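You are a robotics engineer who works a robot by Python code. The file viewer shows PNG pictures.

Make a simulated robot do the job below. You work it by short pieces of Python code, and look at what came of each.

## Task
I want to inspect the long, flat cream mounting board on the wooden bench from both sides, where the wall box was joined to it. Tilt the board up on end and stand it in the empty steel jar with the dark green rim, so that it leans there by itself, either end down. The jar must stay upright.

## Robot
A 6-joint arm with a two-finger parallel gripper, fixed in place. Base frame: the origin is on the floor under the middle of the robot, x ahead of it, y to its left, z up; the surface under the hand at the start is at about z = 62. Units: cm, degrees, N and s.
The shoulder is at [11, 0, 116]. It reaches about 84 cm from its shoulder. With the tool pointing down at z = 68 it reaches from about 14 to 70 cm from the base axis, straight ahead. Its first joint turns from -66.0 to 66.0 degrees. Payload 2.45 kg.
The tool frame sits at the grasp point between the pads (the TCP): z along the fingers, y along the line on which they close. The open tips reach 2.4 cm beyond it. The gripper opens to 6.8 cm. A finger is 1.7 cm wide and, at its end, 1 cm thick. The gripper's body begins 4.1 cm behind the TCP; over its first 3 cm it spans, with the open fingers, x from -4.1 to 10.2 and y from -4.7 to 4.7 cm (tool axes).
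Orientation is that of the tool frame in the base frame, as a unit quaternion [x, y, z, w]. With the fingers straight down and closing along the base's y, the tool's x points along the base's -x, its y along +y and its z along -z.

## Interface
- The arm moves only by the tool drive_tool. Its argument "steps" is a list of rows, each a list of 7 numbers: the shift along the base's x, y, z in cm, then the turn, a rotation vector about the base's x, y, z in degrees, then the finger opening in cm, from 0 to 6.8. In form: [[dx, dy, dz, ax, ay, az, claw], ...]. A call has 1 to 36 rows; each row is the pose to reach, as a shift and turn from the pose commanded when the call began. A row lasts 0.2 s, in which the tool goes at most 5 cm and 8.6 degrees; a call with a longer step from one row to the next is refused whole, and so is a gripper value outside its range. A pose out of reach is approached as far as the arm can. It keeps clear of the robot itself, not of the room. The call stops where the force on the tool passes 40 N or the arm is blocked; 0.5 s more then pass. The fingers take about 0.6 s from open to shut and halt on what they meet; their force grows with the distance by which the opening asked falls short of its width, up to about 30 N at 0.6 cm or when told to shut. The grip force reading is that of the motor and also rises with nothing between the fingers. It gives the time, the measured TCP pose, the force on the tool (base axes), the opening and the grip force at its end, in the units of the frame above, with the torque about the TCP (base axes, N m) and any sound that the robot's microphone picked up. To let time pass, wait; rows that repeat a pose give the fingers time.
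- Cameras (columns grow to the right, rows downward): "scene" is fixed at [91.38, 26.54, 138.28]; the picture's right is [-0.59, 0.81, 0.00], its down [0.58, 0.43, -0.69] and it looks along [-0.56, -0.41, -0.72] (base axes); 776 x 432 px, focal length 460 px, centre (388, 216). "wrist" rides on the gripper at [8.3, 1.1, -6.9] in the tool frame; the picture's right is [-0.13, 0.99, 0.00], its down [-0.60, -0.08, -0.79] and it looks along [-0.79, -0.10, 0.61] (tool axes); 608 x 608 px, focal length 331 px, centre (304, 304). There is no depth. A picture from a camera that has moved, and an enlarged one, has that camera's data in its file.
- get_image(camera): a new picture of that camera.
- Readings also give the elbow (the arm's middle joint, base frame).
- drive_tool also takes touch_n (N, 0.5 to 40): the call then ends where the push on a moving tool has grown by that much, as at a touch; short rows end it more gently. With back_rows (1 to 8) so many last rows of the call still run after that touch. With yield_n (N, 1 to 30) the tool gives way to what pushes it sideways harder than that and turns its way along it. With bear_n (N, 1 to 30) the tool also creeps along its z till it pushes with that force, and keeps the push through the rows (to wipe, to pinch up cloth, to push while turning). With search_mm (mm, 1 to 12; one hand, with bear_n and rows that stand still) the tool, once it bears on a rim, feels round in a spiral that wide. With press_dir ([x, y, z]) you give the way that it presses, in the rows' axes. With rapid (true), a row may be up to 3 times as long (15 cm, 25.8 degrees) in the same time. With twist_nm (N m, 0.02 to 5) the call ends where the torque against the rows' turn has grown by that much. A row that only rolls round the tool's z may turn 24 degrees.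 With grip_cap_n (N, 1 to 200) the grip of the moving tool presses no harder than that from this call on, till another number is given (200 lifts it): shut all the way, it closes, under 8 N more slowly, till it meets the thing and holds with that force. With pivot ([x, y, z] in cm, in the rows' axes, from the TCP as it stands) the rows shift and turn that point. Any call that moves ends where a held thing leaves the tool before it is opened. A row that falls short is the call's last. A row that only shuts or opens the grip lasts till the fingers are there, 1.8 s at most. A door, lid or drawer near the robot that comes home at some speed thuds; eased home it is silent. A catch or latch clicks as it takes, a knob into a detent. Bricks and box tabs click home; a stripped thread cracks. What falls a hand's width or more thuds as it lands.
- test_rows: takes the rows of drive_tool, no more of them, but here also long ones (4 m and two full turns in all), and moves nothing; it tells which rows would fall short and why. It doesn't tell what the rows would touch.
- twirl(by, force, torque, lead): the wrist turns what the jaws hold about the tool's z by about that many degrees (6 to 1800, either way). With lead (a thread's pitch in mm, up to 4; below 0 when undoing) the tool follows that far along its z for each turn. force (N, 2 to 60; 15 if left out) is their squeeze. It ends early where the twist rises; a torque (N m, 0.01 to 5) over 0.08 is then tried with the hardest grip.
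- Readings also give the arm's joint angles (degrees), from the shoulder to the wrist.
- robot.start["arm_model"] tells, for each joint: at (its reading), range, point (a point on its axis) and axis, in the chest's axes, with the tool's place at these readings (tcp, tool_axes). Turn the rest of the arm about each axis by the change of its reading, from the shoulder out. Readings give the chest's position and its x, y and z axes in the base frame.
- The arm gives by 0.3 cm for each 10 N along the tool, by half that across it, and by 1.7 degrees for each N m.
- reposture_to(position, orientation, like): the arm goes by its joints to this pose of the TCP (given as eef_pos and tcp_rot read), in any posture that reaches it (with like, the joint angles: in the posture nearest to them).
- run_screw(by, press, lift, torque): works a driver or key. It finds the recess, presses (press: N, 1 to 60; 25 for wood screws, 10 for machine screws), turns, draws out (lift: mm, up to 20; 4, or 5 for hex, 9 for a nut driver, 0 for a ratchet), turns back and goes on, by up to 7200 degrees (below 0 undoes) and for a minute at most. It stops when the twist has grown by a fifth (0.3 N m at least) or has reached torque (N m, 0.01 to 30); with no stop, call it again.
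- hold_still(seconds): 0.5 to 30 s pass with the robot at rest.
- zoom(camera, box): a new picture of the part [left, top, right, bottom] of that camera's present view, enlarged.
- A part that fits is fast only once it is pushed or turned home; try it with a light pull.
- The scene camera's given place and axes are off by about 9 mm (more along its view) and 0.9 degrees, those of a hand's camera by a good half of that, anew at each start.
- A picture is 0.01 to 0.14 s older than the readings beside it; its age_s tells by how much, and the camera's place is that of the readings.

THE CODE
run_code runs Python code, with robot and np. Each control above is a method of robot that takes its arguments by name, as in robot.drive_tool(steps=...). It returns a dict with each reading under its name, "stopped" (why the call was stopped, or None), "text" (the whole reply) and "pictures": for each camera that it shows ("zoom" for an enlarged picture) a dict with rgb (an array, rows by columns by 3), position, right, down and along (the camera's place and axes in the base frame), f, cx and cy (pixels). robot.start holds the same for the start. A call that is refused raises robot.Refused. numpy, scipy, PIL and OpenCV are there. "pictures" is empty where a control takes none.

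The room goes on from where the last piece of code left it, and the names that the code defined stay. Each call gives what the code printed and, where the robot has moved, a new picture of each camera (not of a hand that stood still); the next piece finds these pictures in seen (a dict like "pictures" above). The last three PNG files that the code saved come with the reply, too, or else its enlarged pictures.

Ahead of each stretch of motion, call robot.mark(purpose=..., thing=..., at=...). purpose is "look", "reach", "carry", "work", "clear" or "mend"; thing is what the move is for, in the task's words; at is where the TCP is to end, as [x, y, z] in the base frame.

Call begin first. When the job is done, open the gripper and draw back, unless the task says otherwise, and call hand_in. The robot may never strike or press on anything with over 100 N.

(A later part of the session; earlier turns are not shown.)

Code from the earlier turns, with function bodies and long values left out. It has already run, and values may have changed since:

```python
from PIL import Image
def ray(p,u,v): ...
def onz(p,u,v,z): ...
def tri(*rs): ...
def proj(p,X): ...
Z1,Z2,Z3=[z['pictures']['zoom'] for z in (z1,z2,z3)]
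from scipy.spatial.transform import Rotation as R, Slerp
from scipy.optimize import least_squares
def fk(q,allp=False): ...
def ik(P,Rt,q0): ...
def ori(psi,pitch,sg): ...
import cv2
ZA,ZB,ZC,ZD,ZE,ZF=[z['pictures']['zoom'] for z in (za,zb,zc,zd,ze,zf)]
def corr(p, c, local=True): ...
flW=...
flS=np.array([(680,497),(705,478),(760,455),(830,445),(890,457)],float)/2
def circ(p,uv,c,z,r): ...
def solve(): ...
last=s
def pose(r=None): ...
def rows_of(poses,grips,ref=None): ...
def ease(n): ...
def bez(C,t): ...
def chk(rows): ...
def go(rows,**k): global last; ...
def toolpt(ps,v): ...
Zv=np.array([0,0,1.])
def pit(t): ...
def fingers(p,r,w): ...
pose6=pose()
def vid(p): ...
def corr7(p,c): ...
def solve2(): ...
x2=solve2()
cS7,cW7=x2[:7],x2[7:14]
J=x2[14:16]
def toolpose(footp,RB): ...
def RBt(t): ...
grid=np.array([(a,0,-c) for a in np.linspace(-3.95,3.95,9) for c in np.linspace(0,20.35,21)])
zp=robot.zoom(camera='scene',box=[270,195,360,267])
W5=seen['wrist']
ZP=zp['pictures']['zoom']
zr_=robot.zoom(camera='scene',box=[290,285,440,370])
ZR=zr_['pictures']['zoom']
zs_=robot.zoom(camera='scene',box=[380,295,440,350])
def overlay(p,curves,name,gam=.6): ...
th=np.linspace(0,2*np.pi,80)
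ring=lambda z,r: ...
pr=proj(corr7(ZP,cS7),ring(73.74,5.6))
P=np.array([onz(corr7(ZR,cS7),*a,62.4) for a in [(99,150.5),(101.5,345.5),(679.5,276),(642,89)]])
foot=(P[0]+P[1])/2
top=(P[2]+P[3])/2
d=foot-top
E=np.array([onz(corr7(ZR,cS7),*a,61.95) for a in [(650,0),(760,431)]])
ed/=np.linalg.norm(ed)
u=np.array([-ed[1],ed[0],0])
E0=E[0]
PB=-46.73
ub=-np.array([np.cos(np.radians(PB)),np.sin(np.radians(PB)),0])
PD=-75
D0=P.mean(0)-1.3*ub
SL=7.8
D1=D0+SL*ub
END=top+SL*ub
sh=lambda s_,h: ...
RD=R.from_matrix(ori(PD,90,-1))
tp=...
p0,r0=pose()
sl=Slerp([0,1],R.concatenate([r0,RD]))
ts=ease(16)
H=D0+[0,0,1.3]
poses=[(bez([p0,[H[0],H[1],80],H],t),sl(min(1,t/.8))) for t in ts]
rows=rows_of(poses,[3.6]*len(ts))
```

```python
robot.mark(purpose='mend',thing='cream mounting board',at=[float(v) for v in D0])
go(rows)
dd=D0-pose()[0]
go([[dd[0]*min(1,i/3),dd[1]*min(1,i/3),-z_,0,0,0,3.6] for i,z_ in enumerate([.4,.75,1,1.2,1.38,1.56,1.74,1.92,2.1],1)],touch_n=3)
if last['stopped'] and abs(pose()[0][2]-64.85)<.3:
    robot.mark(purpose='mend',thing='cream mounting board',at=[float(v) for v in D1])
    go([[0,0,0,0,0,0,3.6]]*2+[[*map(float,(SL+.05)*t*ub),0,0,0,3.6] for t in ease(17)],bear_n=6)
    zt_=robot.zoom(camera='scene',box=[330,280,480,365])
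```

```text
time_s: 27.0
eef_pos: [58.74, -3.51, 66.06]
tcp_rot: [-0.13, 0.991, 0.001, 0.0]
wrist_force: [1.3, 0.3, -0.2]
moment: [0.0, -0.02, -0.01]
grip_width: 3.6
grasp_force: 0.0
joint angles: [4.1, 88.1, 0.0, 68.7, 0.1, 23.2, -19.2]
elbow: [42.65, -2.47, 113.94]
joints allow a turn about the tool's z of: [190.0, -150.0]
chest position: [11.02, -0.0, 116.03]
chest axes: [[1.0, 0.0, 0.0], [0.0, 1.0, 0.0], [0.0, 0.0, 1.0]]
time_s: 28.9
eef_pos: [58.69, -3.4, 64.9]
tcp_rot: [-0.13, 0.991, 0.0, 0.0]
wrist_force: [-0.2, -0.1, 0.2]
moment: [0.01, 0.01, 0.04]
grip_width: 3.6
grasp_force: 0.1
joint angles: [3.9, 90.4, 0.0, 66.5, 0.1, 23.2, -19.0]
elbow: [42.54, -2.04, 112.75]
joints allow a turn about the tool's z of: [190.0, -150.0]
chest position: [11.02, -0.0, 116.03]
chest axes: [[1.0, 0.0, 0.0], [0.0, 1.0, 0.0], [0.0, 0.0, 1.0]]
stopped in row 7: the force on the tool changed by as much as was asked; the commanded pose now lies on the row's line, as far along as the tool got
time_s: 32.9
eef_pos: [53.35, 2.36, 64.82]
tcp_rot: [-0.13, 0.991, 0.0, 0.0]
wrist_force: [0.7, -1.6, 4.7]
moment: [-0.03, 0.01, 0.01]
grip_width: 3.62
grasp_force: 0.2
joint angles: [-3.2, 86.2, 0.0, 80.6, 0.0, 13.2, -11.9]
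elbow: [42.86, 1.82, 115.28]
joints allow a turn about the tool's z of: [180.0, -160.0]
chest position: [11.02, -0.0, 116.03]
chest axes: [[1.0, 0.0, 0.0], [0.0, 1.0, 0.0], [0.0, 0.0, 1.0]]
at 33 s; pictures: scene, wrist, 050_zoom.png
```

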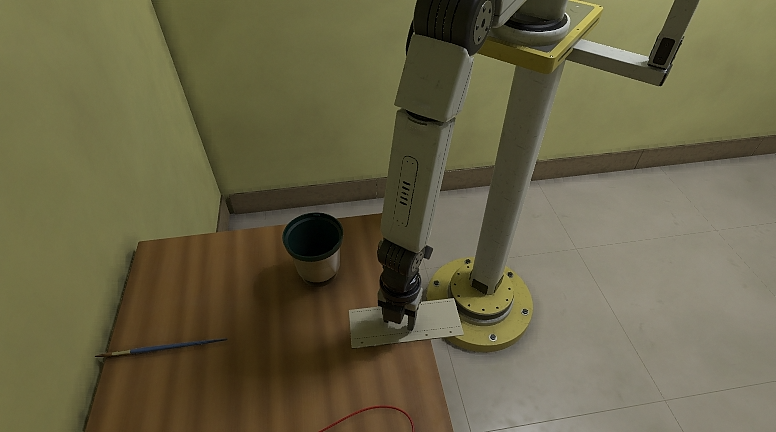

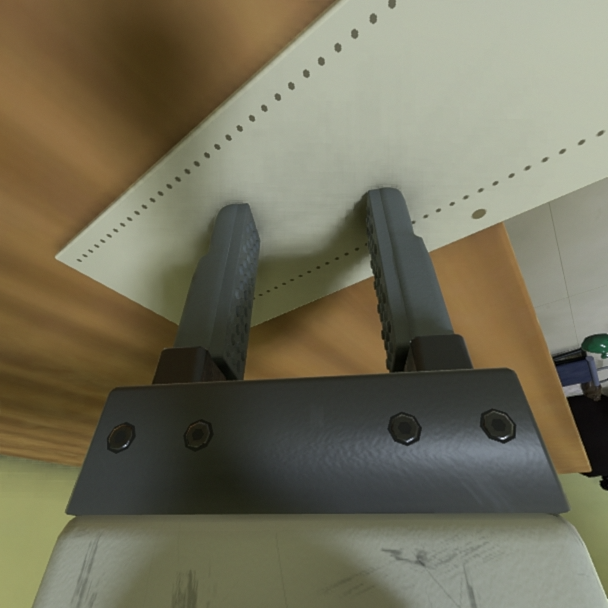

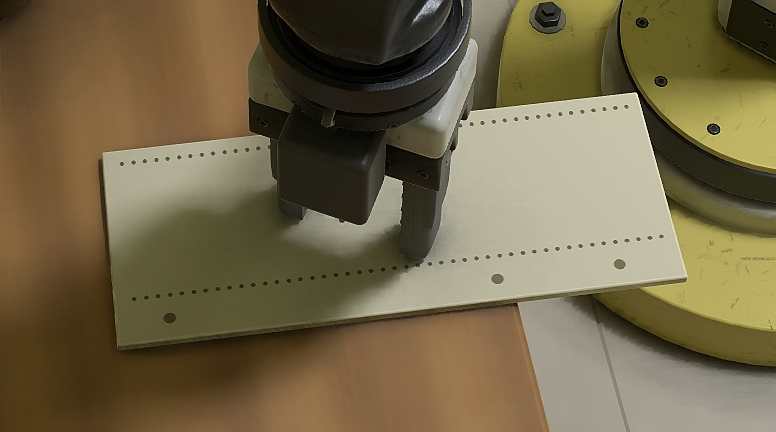

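```python
ZT=zt_['pictures']['zoom']
P=np.array([onz(corr7(ZT,cS7),*a,62.4) for a in [(103,153),(117.5,346),(687,277),(636,93)]]);print(P,[np.linalg.norm(P[i]-P[(i+1)%4]) for i in range(4)])
foot=(P[0]+P[1])/2;top=(P[2]+P[3])/2;d=foot-top;PB=np.degrees(np.arctan2(d[1],d[0]));ub=-d/np.linalg.norm(d);END=top.copy();END[2]=62.2;print(PB,END,(END-E0)@u)
p0,r0=pose()
C=[p0,p0+6*Zv,sh(1,9),sh(6.5,3),sh(3.5,0.05)]
ts=ease(27)
def pit(t):
    a=np.clip((t-.03)/.97,0,1);return 90-90*a
poses=[(bez(C,t),R.from_matrix(ori(PD+(PB-PD)*np.clip((t-.03)/.97,0,1),pit(t),-1))) for t in ts]
q=last['joint angles']
for (p,r),t in zip(poses,ts):
    F=fingers(p,r,3.6)-END;S_=F@ub;H=F[:,2]
    db=np.hypot(np.maximum(S_,0),np.maximum(abs(H)-.2,0)).min()
    q,e=ik(p,r.as_matrix(),q);print(round(t,2),p,round(db,2),q,round(e,2))
rows=rows_of(poses,[3.6]*len(poses),(p0+[-.03,.03,-.15],r0));chk(rows);print(robot.test_rows(steps=rows)['text'])
```

```text
[[56.66 -6.94 62.4 ]
 [62.46 -1.57 62.4 ]
 [48.46 13.28 62.4 ]
 [42.74  7.87 62.4 ]] [np.float64(7.899209634209139), np.float64(20.41556144360293), np.float64(7.875113448755578), np.float64(20.32174140487474)]
-46.73067063947871 [45.6  10.58 62.2 ] 6.253745700659784
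0.0 [53.35  2.36 64.92] 0.12 [ -3.19  86.     0.    80.85  -0.01  13.15 -11.8 ] 0.0
0.02 [53.34  2.37 65.19] 0.39 [ -3.21  85.5    0.    81.38  -0.01  13.13 -11.78] 0.0
0.03 [53.29  2.42 65.6 ] 0.78 [-3.44 84.72  0.   82.29 -1.76 12.93 -9.97] 0.0
0.06 [53.18  2.54 66.12] 1.18 [ -4.56  83.67   0.    83.75 -12.6   12.34   1.02] 0.0
0.09 [52.98  2.76 66.71] 1.62 [ -6.07  82.54   0.    85.5  -26.87  12.22  15.61] 0.0
0.13 [52.65  3.11 67.31] 2.06 [ -7.99  81.44   0.    87.42 -42.82  13.    32.15] 0.0
0.17 [52.18  3.61 67.88] 2.46 [-10.35  80.51   0.    89.38 -57.42  14.94  47.68] 0.0
0.21 [51.56  4.26 68.38] 2.78 [-13.17  79.87   0.    91.24 -68.61  17.97  60.19] 0.0
0.26 [50.81  5.06 68.77] 3.01 [-16.43  79.64   0.    92.82 -76.11  21.85  69.45] 0.0
0.31 [49.94  5.98 69.02] 3.11 [-20.08  79.93   0.    93.95 -80.57  26.32  76.08] 0.0
0.36 [48.99  6.99 69.12] 3.07 [-24.05  80.79   0.    94.46 -82.73  31.15  80.77] 0.0
0.42 [47.99  8.05 69.05] 2.89 [-28.21  82.25   0.    94.23 -83.24  36.18  84.02] 0.0
0.47 [46.99  9.11 68.82] 2.57 [-32.41  84.29   0.    93.19 -82.61  41.3   86.19] 0.0
0.53 [46.03 10.12 68.44] 2.14 [-36.49  86.87   0.    91.32 -81.3   46.43  87.52] 0.0
0.58 [45.15 11.06 67.93] 1.69 [-40.3   89.89   0.    88.68 -79.7   51.55  88.2 ] 0.0
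0.64 [44.39 11.87 67.31] 1.67 [-43.69  93.28   0.    85.35 -78.12  56.62  88.39] 0.0
0.69 [43.76 12.53 66.64] 1.98 [-46.57  96.92   0.    81.46 -76.81  61.61  88.2 ] 0.0
0.74 [43.29 13.04 65.93] 2.04 [-48.9  100.71   0.    77.16 -75.9   66.45  87.73] 0.0
0.79 [42.96 13.39 65.23] 2.14 [-50.66 104.56   0.    72.58 -75.49  71.09  87.06] 0.0
0.83 [42.77 13.58 64.56] 2.23 [-51.88 108.35   0.    67.89 -75.56  75.43  86.22] 0.0
0.87 [42.71 13.65 63.96] 2.2 [-52.61 112.     0.    63.24 -76.07  79.4   85.28] 0.0
0.91 [42.74 13.62 63.44] 2.14 [-52.95 115.39   0.    58.79 -76.92  82.92  84.26] 0.0
0.94 [42.84 13.51 63.01] 2.06 [-52.99 118.43   0.    54.69 -77.99  85.9   83.24] 0.0
0.97 [42.96 13.38 62.67] 1.99 [-52.85 121.     0.    51.14 -79.1   88.29  82.27] 0.0
0.98 [43.08 13.25 62.44] 1.94 [-52.64 122.99   0.    48.34 -80.08  90.04  81.45] 0.0
1.0 [43.17 13.16 62.3 ] 1.91 [-52.46 124.27   0.    46.51 -80.76  91.12  80.89] 0.0
1.0 [43.2  13.13 62.25] 1.9 [-52.38 124.72   0.    45.86 -81.01  91.49  80.69] 0.0
max step 1.48 5.4
every row is in reach
at 33 s; pictures: scene, wrist
```

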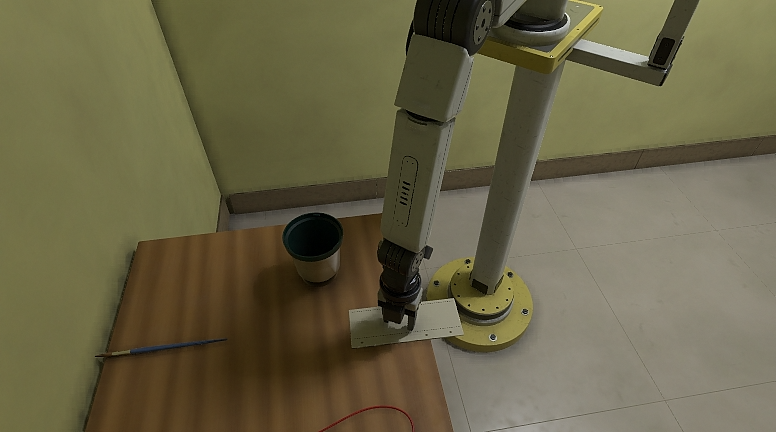

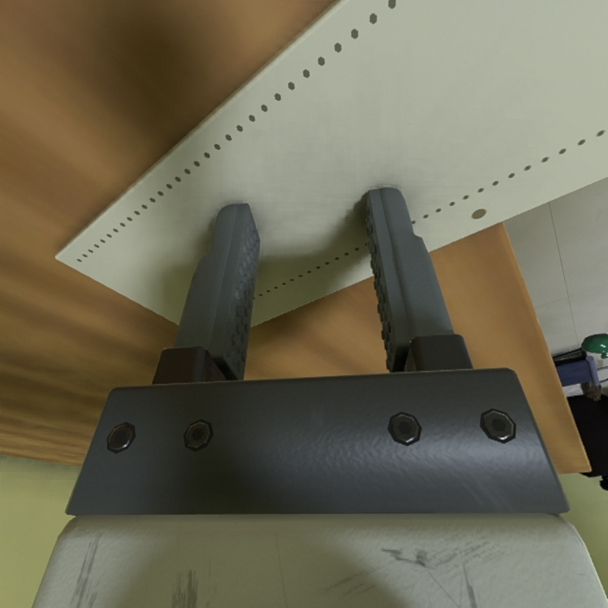

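```python
G=sh(-2.8,0.02)
robot.mark(purpose='mend',thing='cream mounting board',at=[float(v) for v in G])
go(rows)
p0,r0=pose()
if not last['stopped'] and np.linalg.norm(p0-poses[-1][0])<.5:
    RG=R.from_matrix(ori(PB,0,-1));sl=Slerp([0,1],R.concatenate([r0,RG]));ts=ease(12)
    go(rows_of([(p0+(G-p0)*t,sl(t)) for t in ts],[3.6-1.6*t for t in ts]),touch_n=5)
    print(G,pose()[1].as_matrix().round(3).tolist())
    zl=robot.zoom(camera='scene',box=[390,275,520,350])
    zm=robot.zoom(camera='wrist',box=[190,150,430,390])
```

```text
time_s: 38.6
eef_pos: [43.09, 13.18, 62.15]
tcp_rot: [0.261, -0.657, 0.658, -0.258]
wrist_force: [0.1, 0.0, 0.2]
moment: [0.01, 0.01, 0.02]
grip_width: 3.59
grasp_force: 0.1
joint angles: [-52.4, 124.7, 0.0, 45.8, -80.8, 91.4, 80.5]
elbow: [25.92, 19.34, 95.63]
joints allow a turn about the tool's z of: [90.0, -250.0]
chest position: [11.02, -0.0, 116.03]
chest axes: [[1.0, 0.0, 0.0], [0.0, 1.0, 0.0], [0.0, 0.0, 1.0]]
time_s: 41.9
eef_pos: [47.43, 8.49, 62.17]
tcp_rot: [-0.26, 0.657, -0.657, 0.263]
wrist_force: [-0.2, 0.2, -0.1]
moment: [0.03, -0.03, -0.01]
grip_width: 2.0
grasp_force: 0.2
joint angles: [-41.2, 124.4, 0.0, 47.1, -92.2, 89.6, 81.7]
elbow: [29.44, 16.19, 95.52]
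joints allow a turn about the tool's z of: [90.0, -250.0]
chest position: [11.02, -0.0, 116.03]
chest axes: [[1.0, 0.0, 0.0], [0.0, 1.0, 0.0], [0.0, 0.0, 1.0]]
[47.52  8.54 62.22] [[-0.726, 0.004, 0.687], [-0.687, 0.002, -0.726], [-0.004, -1.0, 0.002]]
at 42 s; pictures: scene, wrist, 056_zoom.png, 057_zoom.png
```

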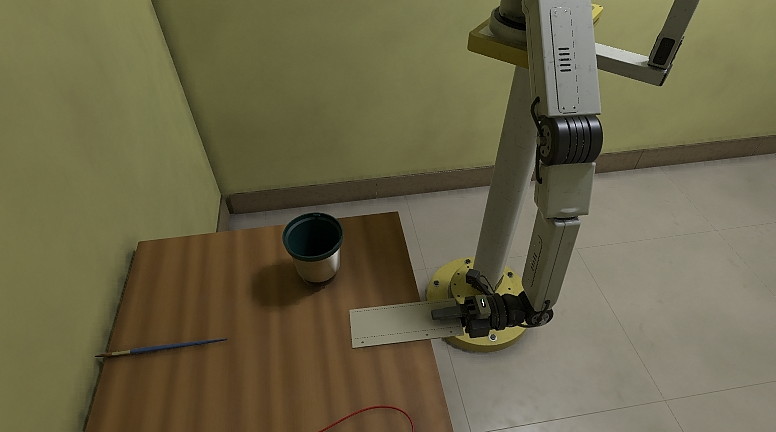

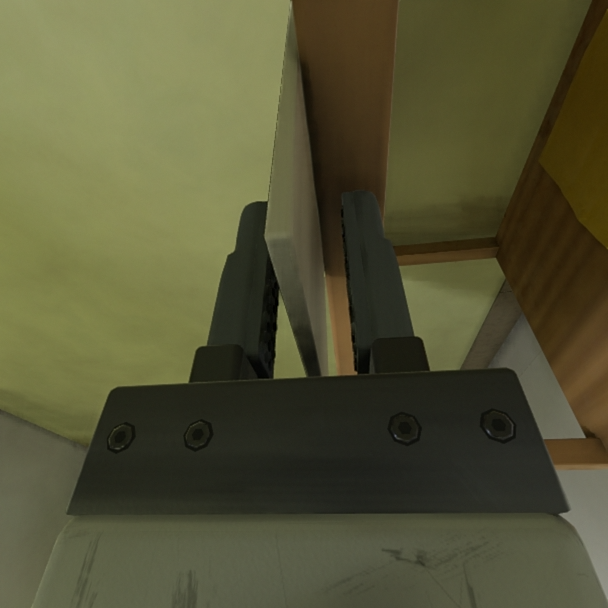

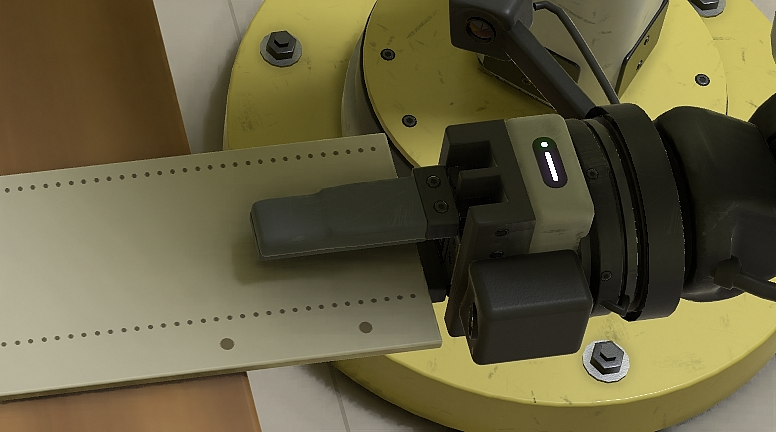

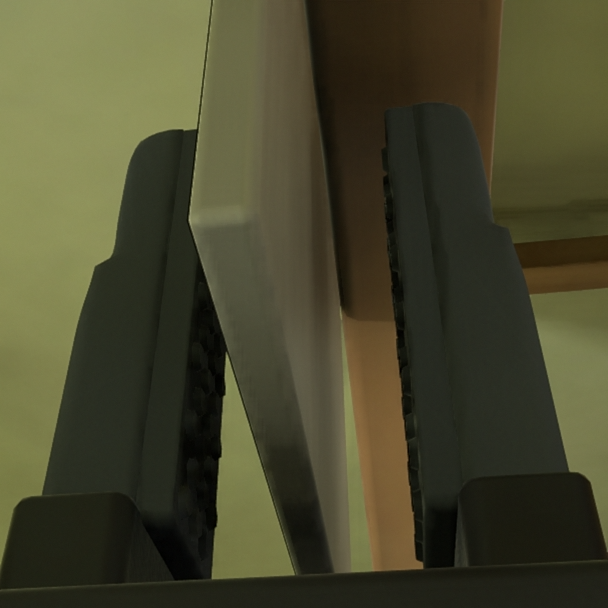

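```python
go([[0,0,0,0,0,0,0]])
pose6=pose()
BOX=[230,170,370,310]
za_=robot.zoom(camera='wrist',box=BOX)['pictures']['zoom']
ft=pose6[1].inv().apply(foot-pose6[0]);ft[1]=0;dz=pose6[1].inv().apply(d);dz[1]=0;dz/=np.linalg.norm(dz)
RtB=R.from_matrix(np.c_[np.cross([0,1,0],dz),[0,1,0],dz]);print(ft,dz)
if last['grip_width']>.25:
    f0=toolpt(pose6,ft);ts=ease(11)
    poses=[toolpose(f0+[0,0,1.3*t**.6],R.from_matrix(ori(PB,22*t**1.2,-1))) for t in ts]
    robot.mark(purpose='carry',thing='cream mounting board',at=[float(v) for v in poses[-1][0]])
    go(rows_of(poses,[0]*len(poses)))
    zb_=robot.zoom(camera='wrist',box=BOX)['pictures']['zoom']
    Image.fromarray(np.hstack([za_['rgb'],zb_['rgb']])).save('slip.png')
    def bcorn(ps): 
        RB=ps[1]*RtB;return toolpt(ps,ft)+RB.apply([(-3.94,-.2,0),(3.94,-.2,0),(3.94,-.2,-20.37),(-3.94,-.2,-20.37)])
    zc_=robot.zoom(camera='scene',box=[335,255,515,360])['pictures']['zoom']
    overlay(corr7(zc_,cS7),[bcorn(pose())],'ov.png')
```

```text
time_s: 42.5
eef_pos: [47.44, 8.49, 62.19]
tcp_rot: [-0.26, 0.657, -0.657, 0.263]
wrist_force: [-0.7, 0.1, 0.1]
mean force: [-0.27, 0.35, 0.69]
moment: [-0.02, 0.03, -0.03]
grip_width: 0.32
grasp_force: 30.3
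joint angles: [-41.2, 124.4, 0.0, 47.1, -92.2, 89.6, 81.7]
elbow: [29.44, 16.19, 95.52]
joints allow a turn about the tool's z of: [90.0, -250.0]
chest position: [11.02, -0.0, 116.03]
chest axes: [[1.0, 0.0, 0.0], [0.0, 1.0, 0.0], [0.0, 0.0, 1.0]]
[-0.05  0.   17.59] [0. 0. 1.]
time_s: 45.1
eef_pos: [48.45, 7.64, 70.09]
tcp_rot: [-0.306, 0.771, -0.519, 0.209]
wrist_force: [0.0, 0.3, -1.3]
moment: [0.0, 0.01, -0.02]
grip_width: 0.32
grasp_force: 29.9
joint angles: [-36.8, 93.6, 0.0, 89.3, -97.9, 68.4, 93.3]
elbow: [36.35, 18.63, 111.22]
joints allow a turn about the tool's z of: [80.0, -260.0]
chest position: [11.02, -0.0, 116.03]
chest axes: [[1.0, 0.0, 0.0], [0.0, 1.0, 0.0], [0.0, 0.0, 1.0]]
at 45 s; pictures: scene, wrist, slip.png, ov.png
```

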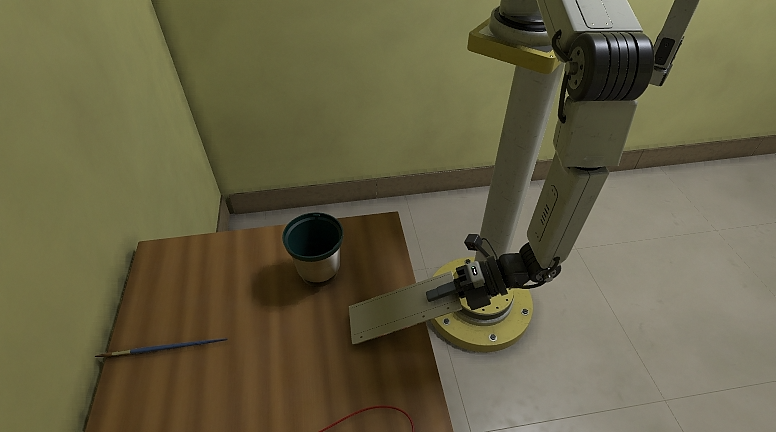

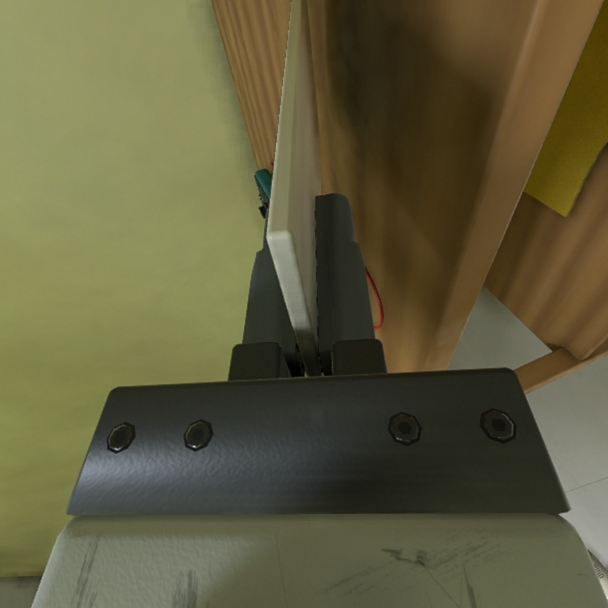

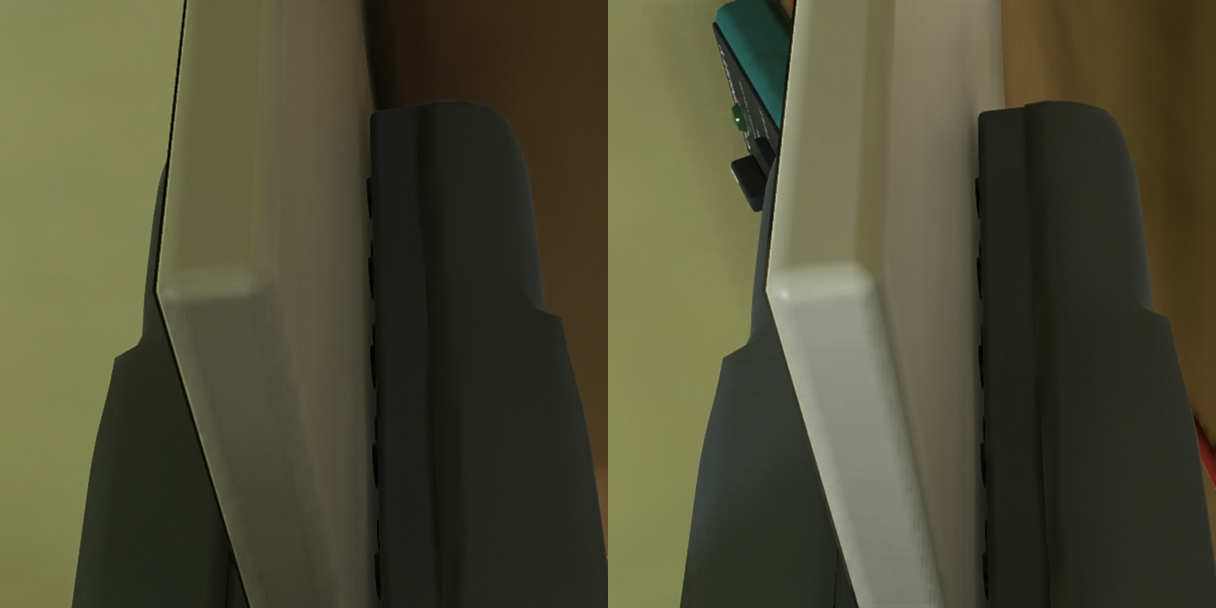

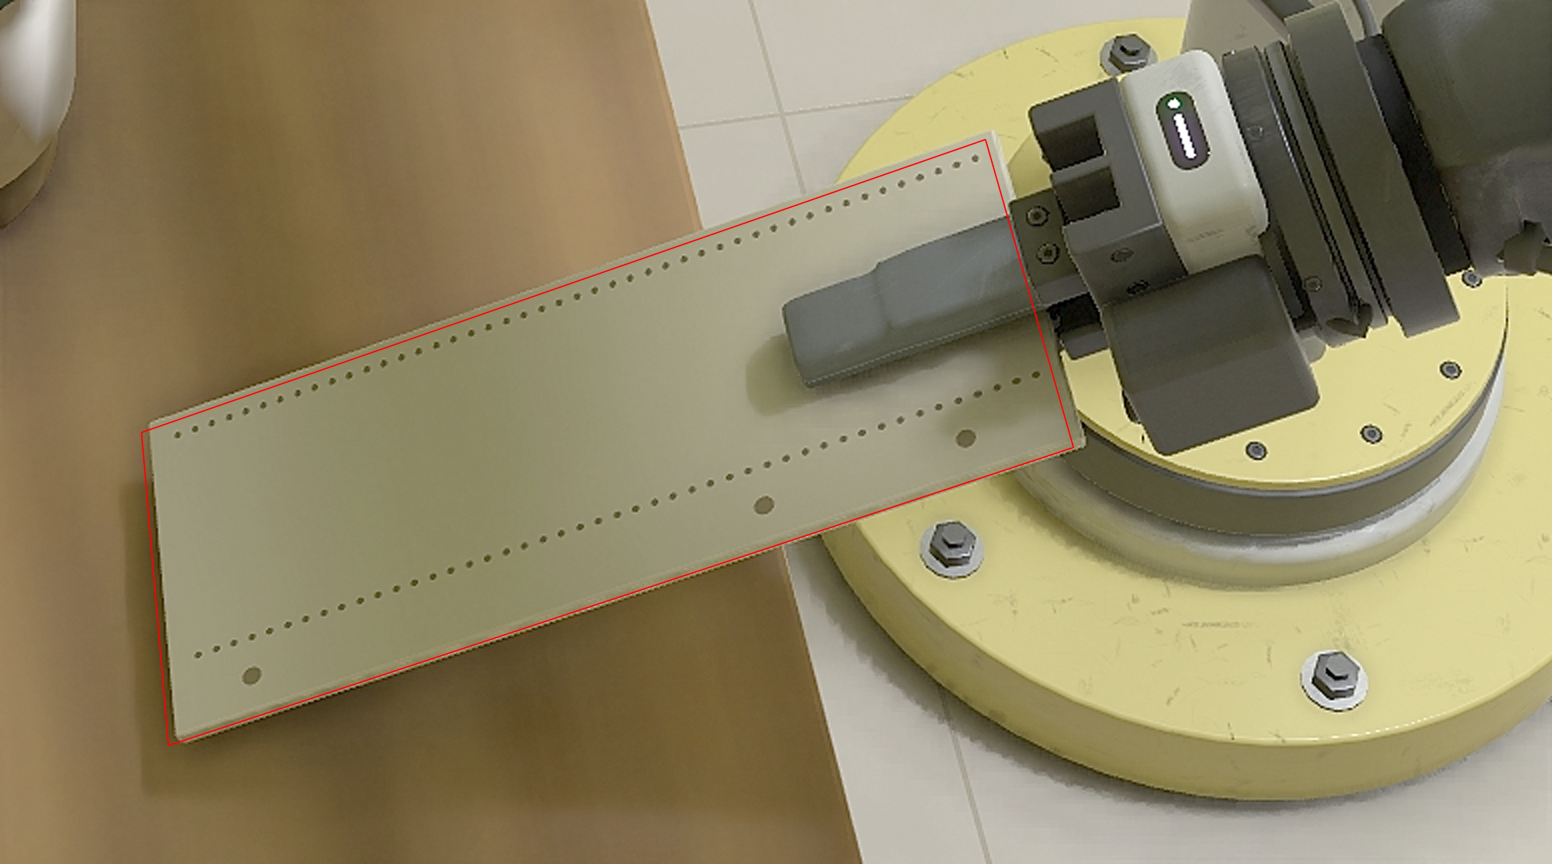

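```python
f0=toolpt(pose(),ft);ts=ease(24)
F2=np.array([59.3,-5.5,65.0])
poses=[toolpose(f0+(F2-f0)*t**2,R.from_matrix(ori(PB+(-78-PB)*t**1.5,22+68*t,-1))) for t in ts]
rows=rows_of(poses,[0]*len(poses));chk(rows)
q=last['joint angles'];Q=[]
for p,r in poses: q,e=ik(p,r.as_matrix(),q);Q.append(q)
print(np.abs(np.diff(Q,axis=0)).max(0),Q[-1])
tt=robot.test_rows(steps=rows)['text'];print(tt)
if tt.startswith('every'):
    robot.mark(purpose='carry',thing='cream mounting board',at=[float(v) for v in poses[-1][0]])
    go(rows)
    zb_=robot.zoom(camera='wrist',box=BOX)['pictures']['zoom']
    Image.fromarray(np.hstack([za_['rgb'],zb_['rgb']])).save('slip.png')
    zc_=robot.zoom(camera='scene',box=[260,195,440,345])['pictures']['zoom']
    overlay(corr7(zc_,cS7),[bcorn(pose())],'ov.png')
```

```text
max step 1.43 4.75
[ 2.91  3.1   0.    1.97 11.97  4.4  12.16] [  6.55  61.18   0.    89.45   0.08  29.25 -18.62]
every row is in reach
time_s: 50.4
eef_pos: [59.37, -5.45, 82.54]
tcp_rot: [-0.104, 0.995, 0.0, 0.0]
wrist_force: [0.5, -0.1, -2.0]
moment: [0.01, 0.01, 0.04]
grip_width: 0.32
grasp_force: 30.0
joint angles: [6.6, 61.1, 0.0, 89.3, 0.0, 29.6, -18.6]
elbow: [39.78, -3.22, 128.97]
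joints allow a turn about the tool's z of: [190.0, -150.0]
chest position: [11.02, -0.0, 116.03]
chest axes: [[1.0, 0.0, 0.0], [0.0, 1.0, 0.0], [0.0, 0.0, 1.0]]
at 50 s; pictures: scene, wrist, slip.png, ov.png
```

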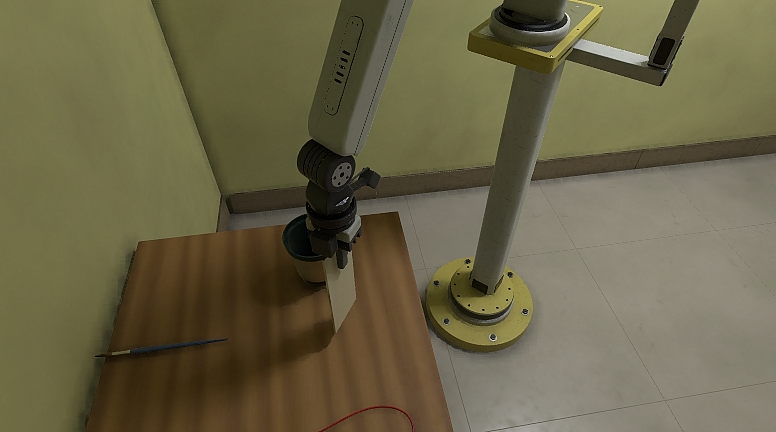

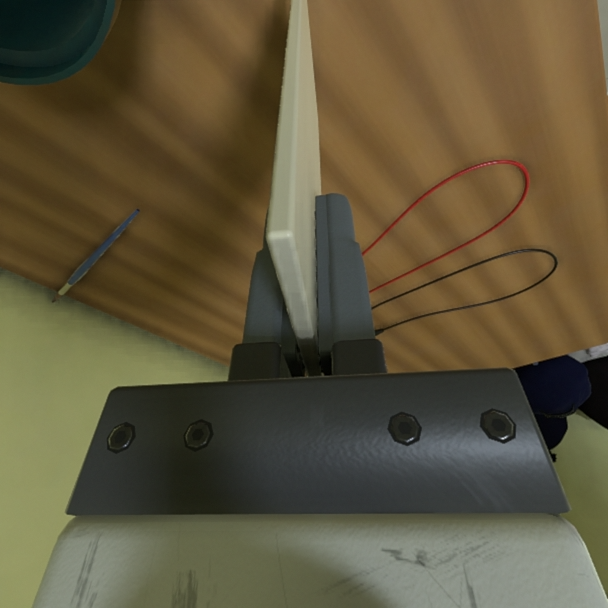

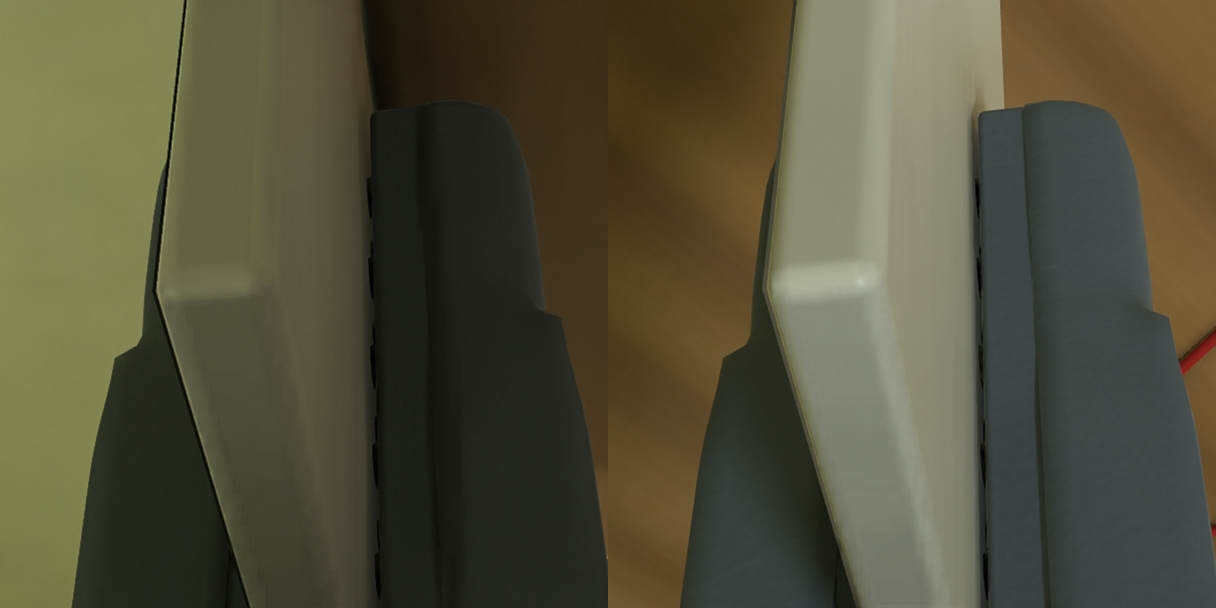

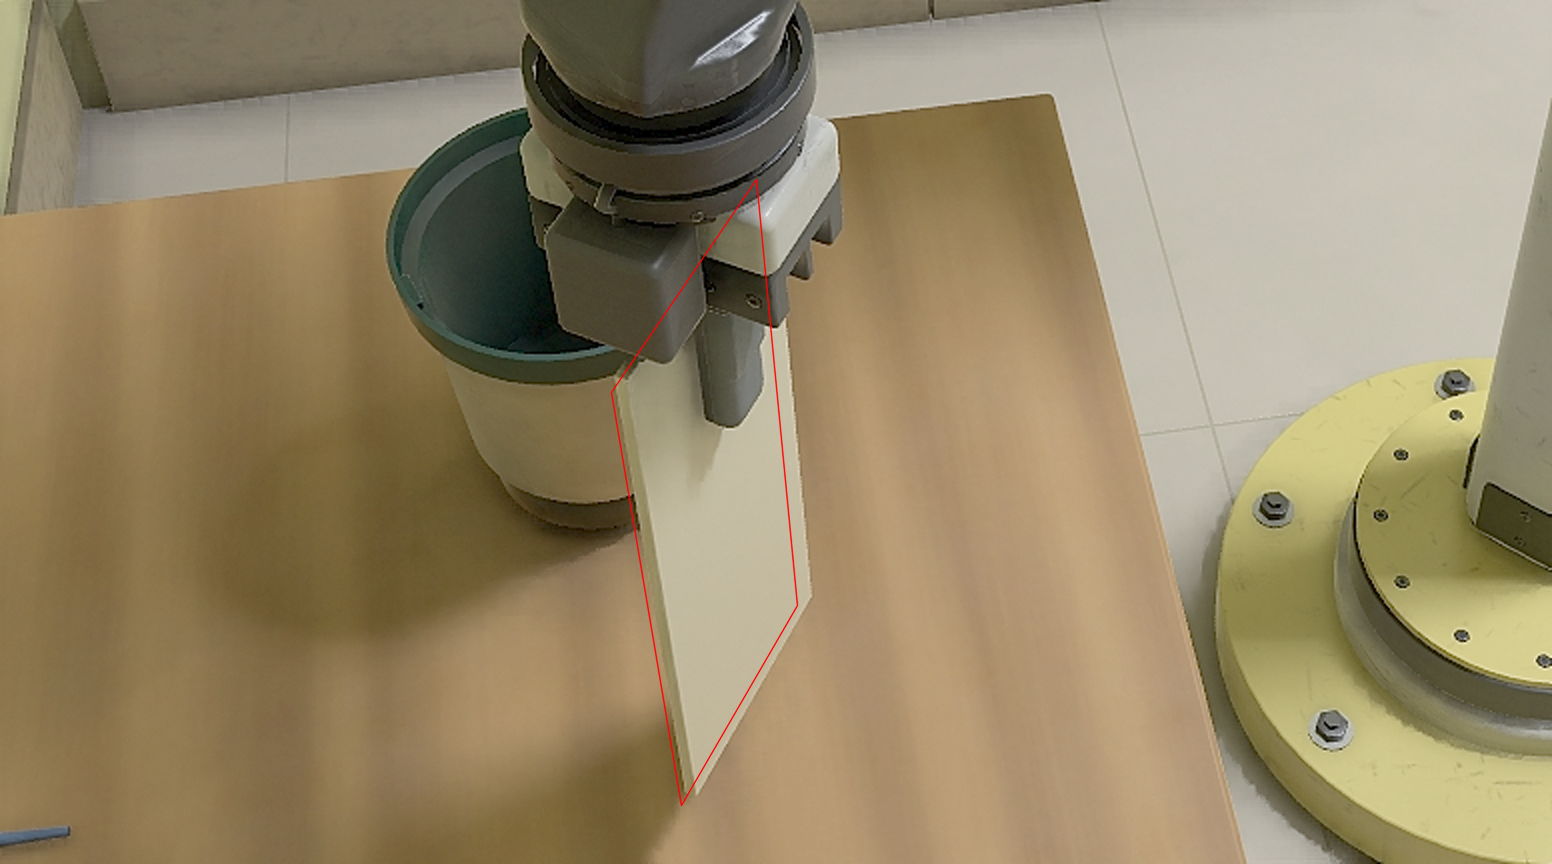

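```python
W8=seen['wrist'];pose8=pose()
f0=toolpt(pose(),ft);ts=ease(18);PSF=-122
F1=np.r_[J,75.0]
C=[f0,f0+[0,0,14],np.r_[J+[.5,1],80.5],F1]
RBs=[R.from_matrix(ori(-78+(PSF+78)*t,90,-1)) for t in ts]
poses=[toolpose(bez(C,t),rb) for t,rb in zip(ts,RBs)]
cl=[]
for t,rb in zip(ts,RBs):
    B=bez(C,t)+rb.apply(grid);cl.append(np.hypot(np.maximum(np.linalg.norm(B[:,:2]-J,axis=1)-5.6,0),np.maximum(B[:,2]-73.75,0)).min())
print(np.array(cl))
rows=rows_of(poses,[0]*len(poses));chk(rows)
tt=robot.test_rows(steps=rows)['text'];print(tt)
if tt.startswith('every') and min(cl[:13])>2.3:
    robot.mark(purpose='carry',thing='cream mounting board',at=[float(v) for v in poses[-1][0]])
    go(rows);pose9=pose();print('foot',toolpt(pose9,ft))
    zc_=robot.zoom(camera='scene',box=[270,195,360,267])['pictures']['zoom']
    def bface(ps,y): 
        RB=ps[1]*RtB;return toolpt(ps,ft)+RB.apply([(-3.94,y,0),(3.94,y,0),(3.94,y,-20.37),(-3.94,y,-20.37)])
    overlay(corr7(zc_,cS7),[bface(pose9,.2),ring(73.74,5.6)],'ov.png')
    zw_=robot.zoom(camera='wrist',box=[170,0,430,260])['pictures']['zoom']
    overlay(corr7(zw_,cW7),[bface(pose9,.2),ring(73.74,5.6),ring(72.58,4.8)],'ow.png')
```

```text
[6.08 6.11 6.07 5.88 5.45 4.77 4.06 3.77 3.79 4.06 4.2  4.01 3.57 2.98
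 2.35 1.79 1.4  1.25]
max step 2.07 3.65
every row is in reach
time_s: 54.4
eef_pos: [52.78, -17.74, 92.64]
tcp_rot: [0.272, 0.962, 0.0, 0.004]
wrist_force: [0.8, -0.6, -1.2]
moment: [0.0, -0.03, -0.02]
grip_width: 0.32
grasp_force: 29.5
joint angles: [23.1, 43.0, 0.0, 103.0, 0.1, 33.7, 8.5]
elbow: [32.94, -9.42, 137.08]
joints allow a turn about the tool's z of: [160.0, -180.0]
chest position: [11.02, -0.0, 116.03]
chest axes: [[1.0, 0.0, 0.0], [0.0, 1.0, 0.0], [0.0, 0.0, 1.0]]
foot [ 52.96 -17.8   75.05]
at 54 s; pictures: scene, wrist, ov.png, ow.png
```

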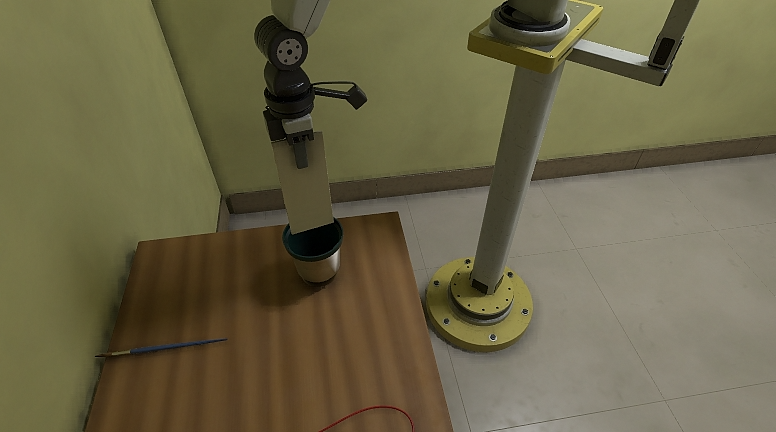

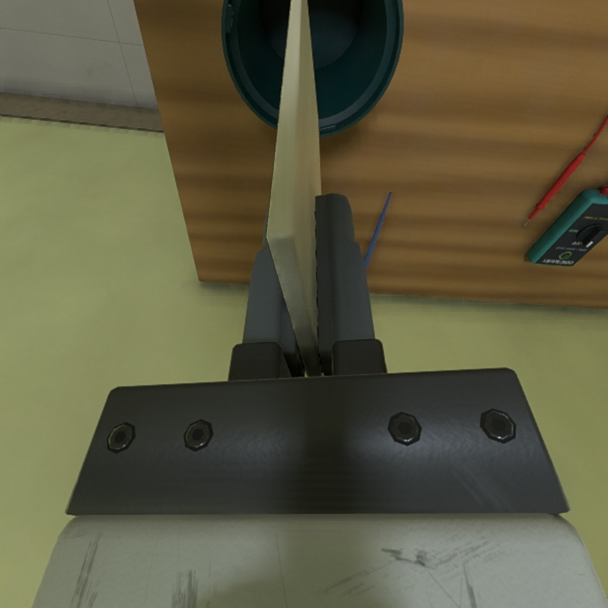

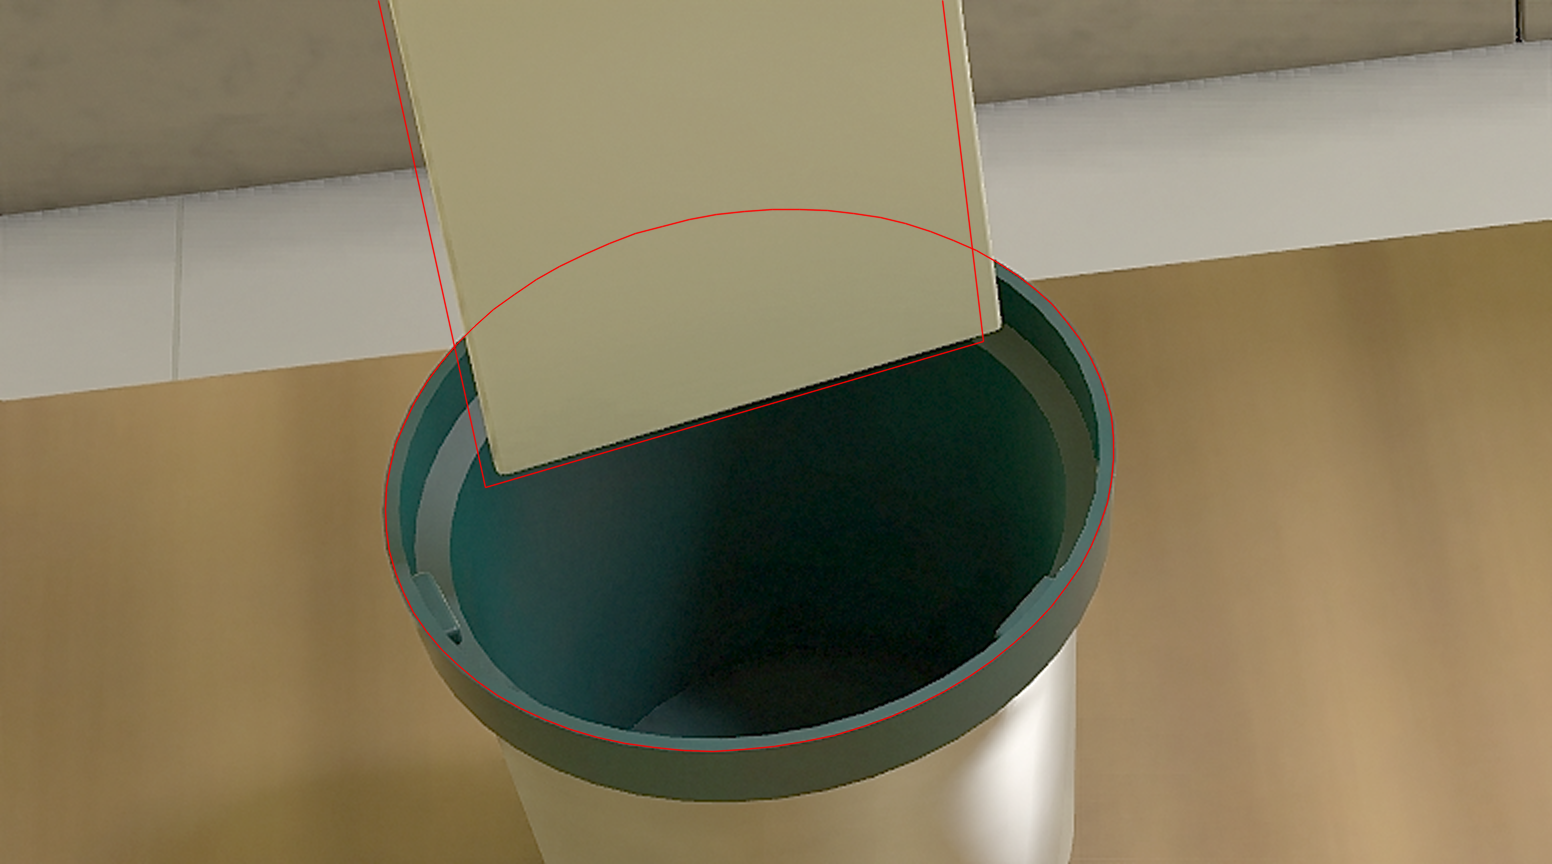

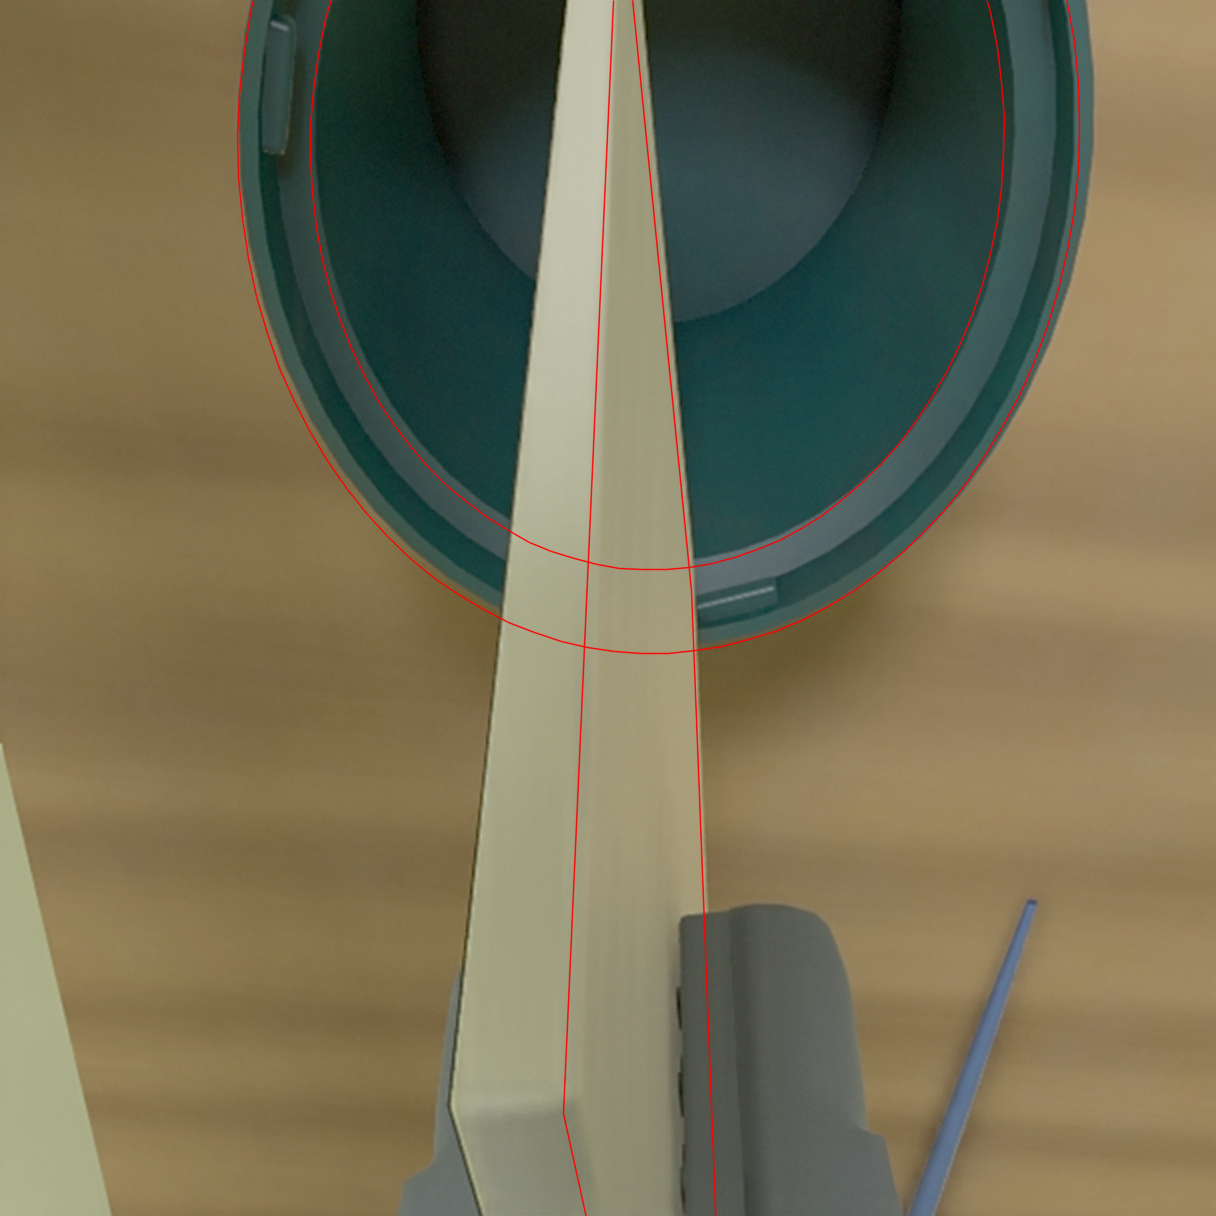

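```python
fl2=np.array([(416,20),(425,100),(460,200),(530,285),(675,322),(760,298),(840,225),(885,130),(903,30)],float)/2
rim2=np.array([(252,10),(240,140),(272,330),(370,510),(500,607),(780,625),(920,535),(1040,355),(1094,120)],float)/2
def f(v):
    c=corr7(zw_,cW7)
    return np.r_[circ(c,fl2,v[:2],v[2],v[3]),circ(c,rim2,v[:2],73.74,v[4]),circ(corr7(ZC,cW7+np.r_[x2[25:31],0]),flW,J,v[2],v[3]),circ(corr7(Z2,cS7),flS,J,v[2],v[3])]
o=least_squares(f,[*J,64.4,4.2,5.6]);print(o.x,np.abs(o.fun).max())
ft=ft+np.array([.27,0,-.1])
f0=toolpt(pose(),ft);RB0=pose()[1]*RtB;print(f0)
LEAN=13.5;RL=R.from_matrix(ori(PSF,90+LEAN,-1));sl=Slerp([0,1],R.concatenate([RB0,RL]))
F3=np.r_[J,65.6];ts=ease(18)
poses=[toolpose(np.r_[f0[:2]+(J-f0[:2])*min(1,t*4),f0[2]+(F3[2]-f0[2])*t],sl(t)) for t in ts]
rows=rows_of(poses,[0]*len(poses));chk(rows);print(poses[-1][0],ik(poses[-1][0],poses[-1][1].as_matrix(),last['joint angles']))
print(robot.test_rows(steps=rows)['text'])
```

```text
[ 52.96 -17.47  64.36   4.18   5.63] 0.07129137441432398
[ 52.73 -17.66  75.15]
max step 0.9 1.11
[ 50.98 -21.19  82.61] (array([ 33.18,  58.71,   0.  ,  97.4 ,  30.51,  27.37, -28.8 ]), np.float64(2.0414694247172086e-14))
every row is in reach
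at 54 s; pictures: scene, wrist
```

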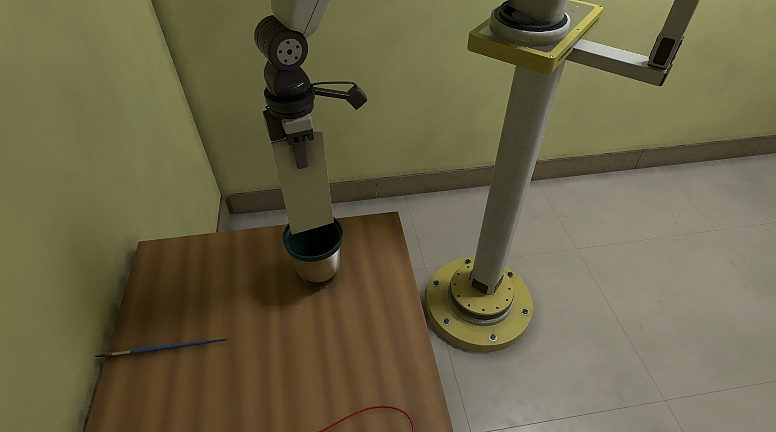

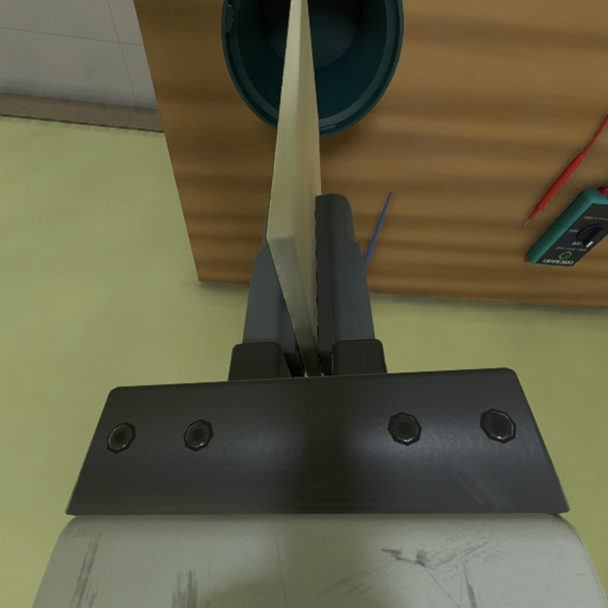

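```python
robot.mark(purpose='carry',thing='cream mounting board',at=[float(v) for v in poses[-1][0]-[0,0,1.2]])
go(rows,touch_n=3);poseA=pose();print('foot',toolpt(poseA,ft),(poseA[1]*RtB).as_matrix().round(3).tolist())
zc_=robot.zoom(camera='scene',box=[260,190,370,290])['pictures']['zoom']
overlay(corr7(zc_,cS7),[bface(poseA,.2),ring(73.74,5.6)],'ov.png')
zw_=robot.zoom(camera='wrist',box=[160,0,480,320])['pictures']['zoom']
overlay(corr7(zw_,cW7),[bface(poseA,.2),ring(73.74,5.6),ring(72.58,4.8),ring(64.4,4.18)],'ow.png')
```

```text
time_s: 59.3
eef_pos: [51.18, -20.56, 83.88]
tcp_rot: [0.275, 0.956, 0.098, 0.029]
wrist_force: [-0.6, -1.2, -3.7]
moment: [-0.12, 0.04, 0.01]
grip_width: 0.32
grasp_force: 30.1
joint angles: [31.7, 56.2, 0.0, 99.0, 26.5, 27.1, -23.5]
elbow: [34.34, -14.54, 131.08]
joints allow a turn about the tool's z of: [190.0, -140.0]
chest position: [11.02, -0.0, 116.03]
chest axes: [[1.0, 0.0, 0.0], [0.0, 1.0, 0.0], [0.0, 0.0, 1.0]]
stopped in row 16: the force on the tool changed by as much as was asked; the commanded pose now lies on the row's line, as far along as the tool got
foot [ 52.91 -17.45  66.76] [[-0.847, 0.52, 0.107], [0.531, 0.83, 0.173], [0.001, 0.203, -0.979]]
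at 59 s; pictures: scene, wrist, ov.png, ow.png
```

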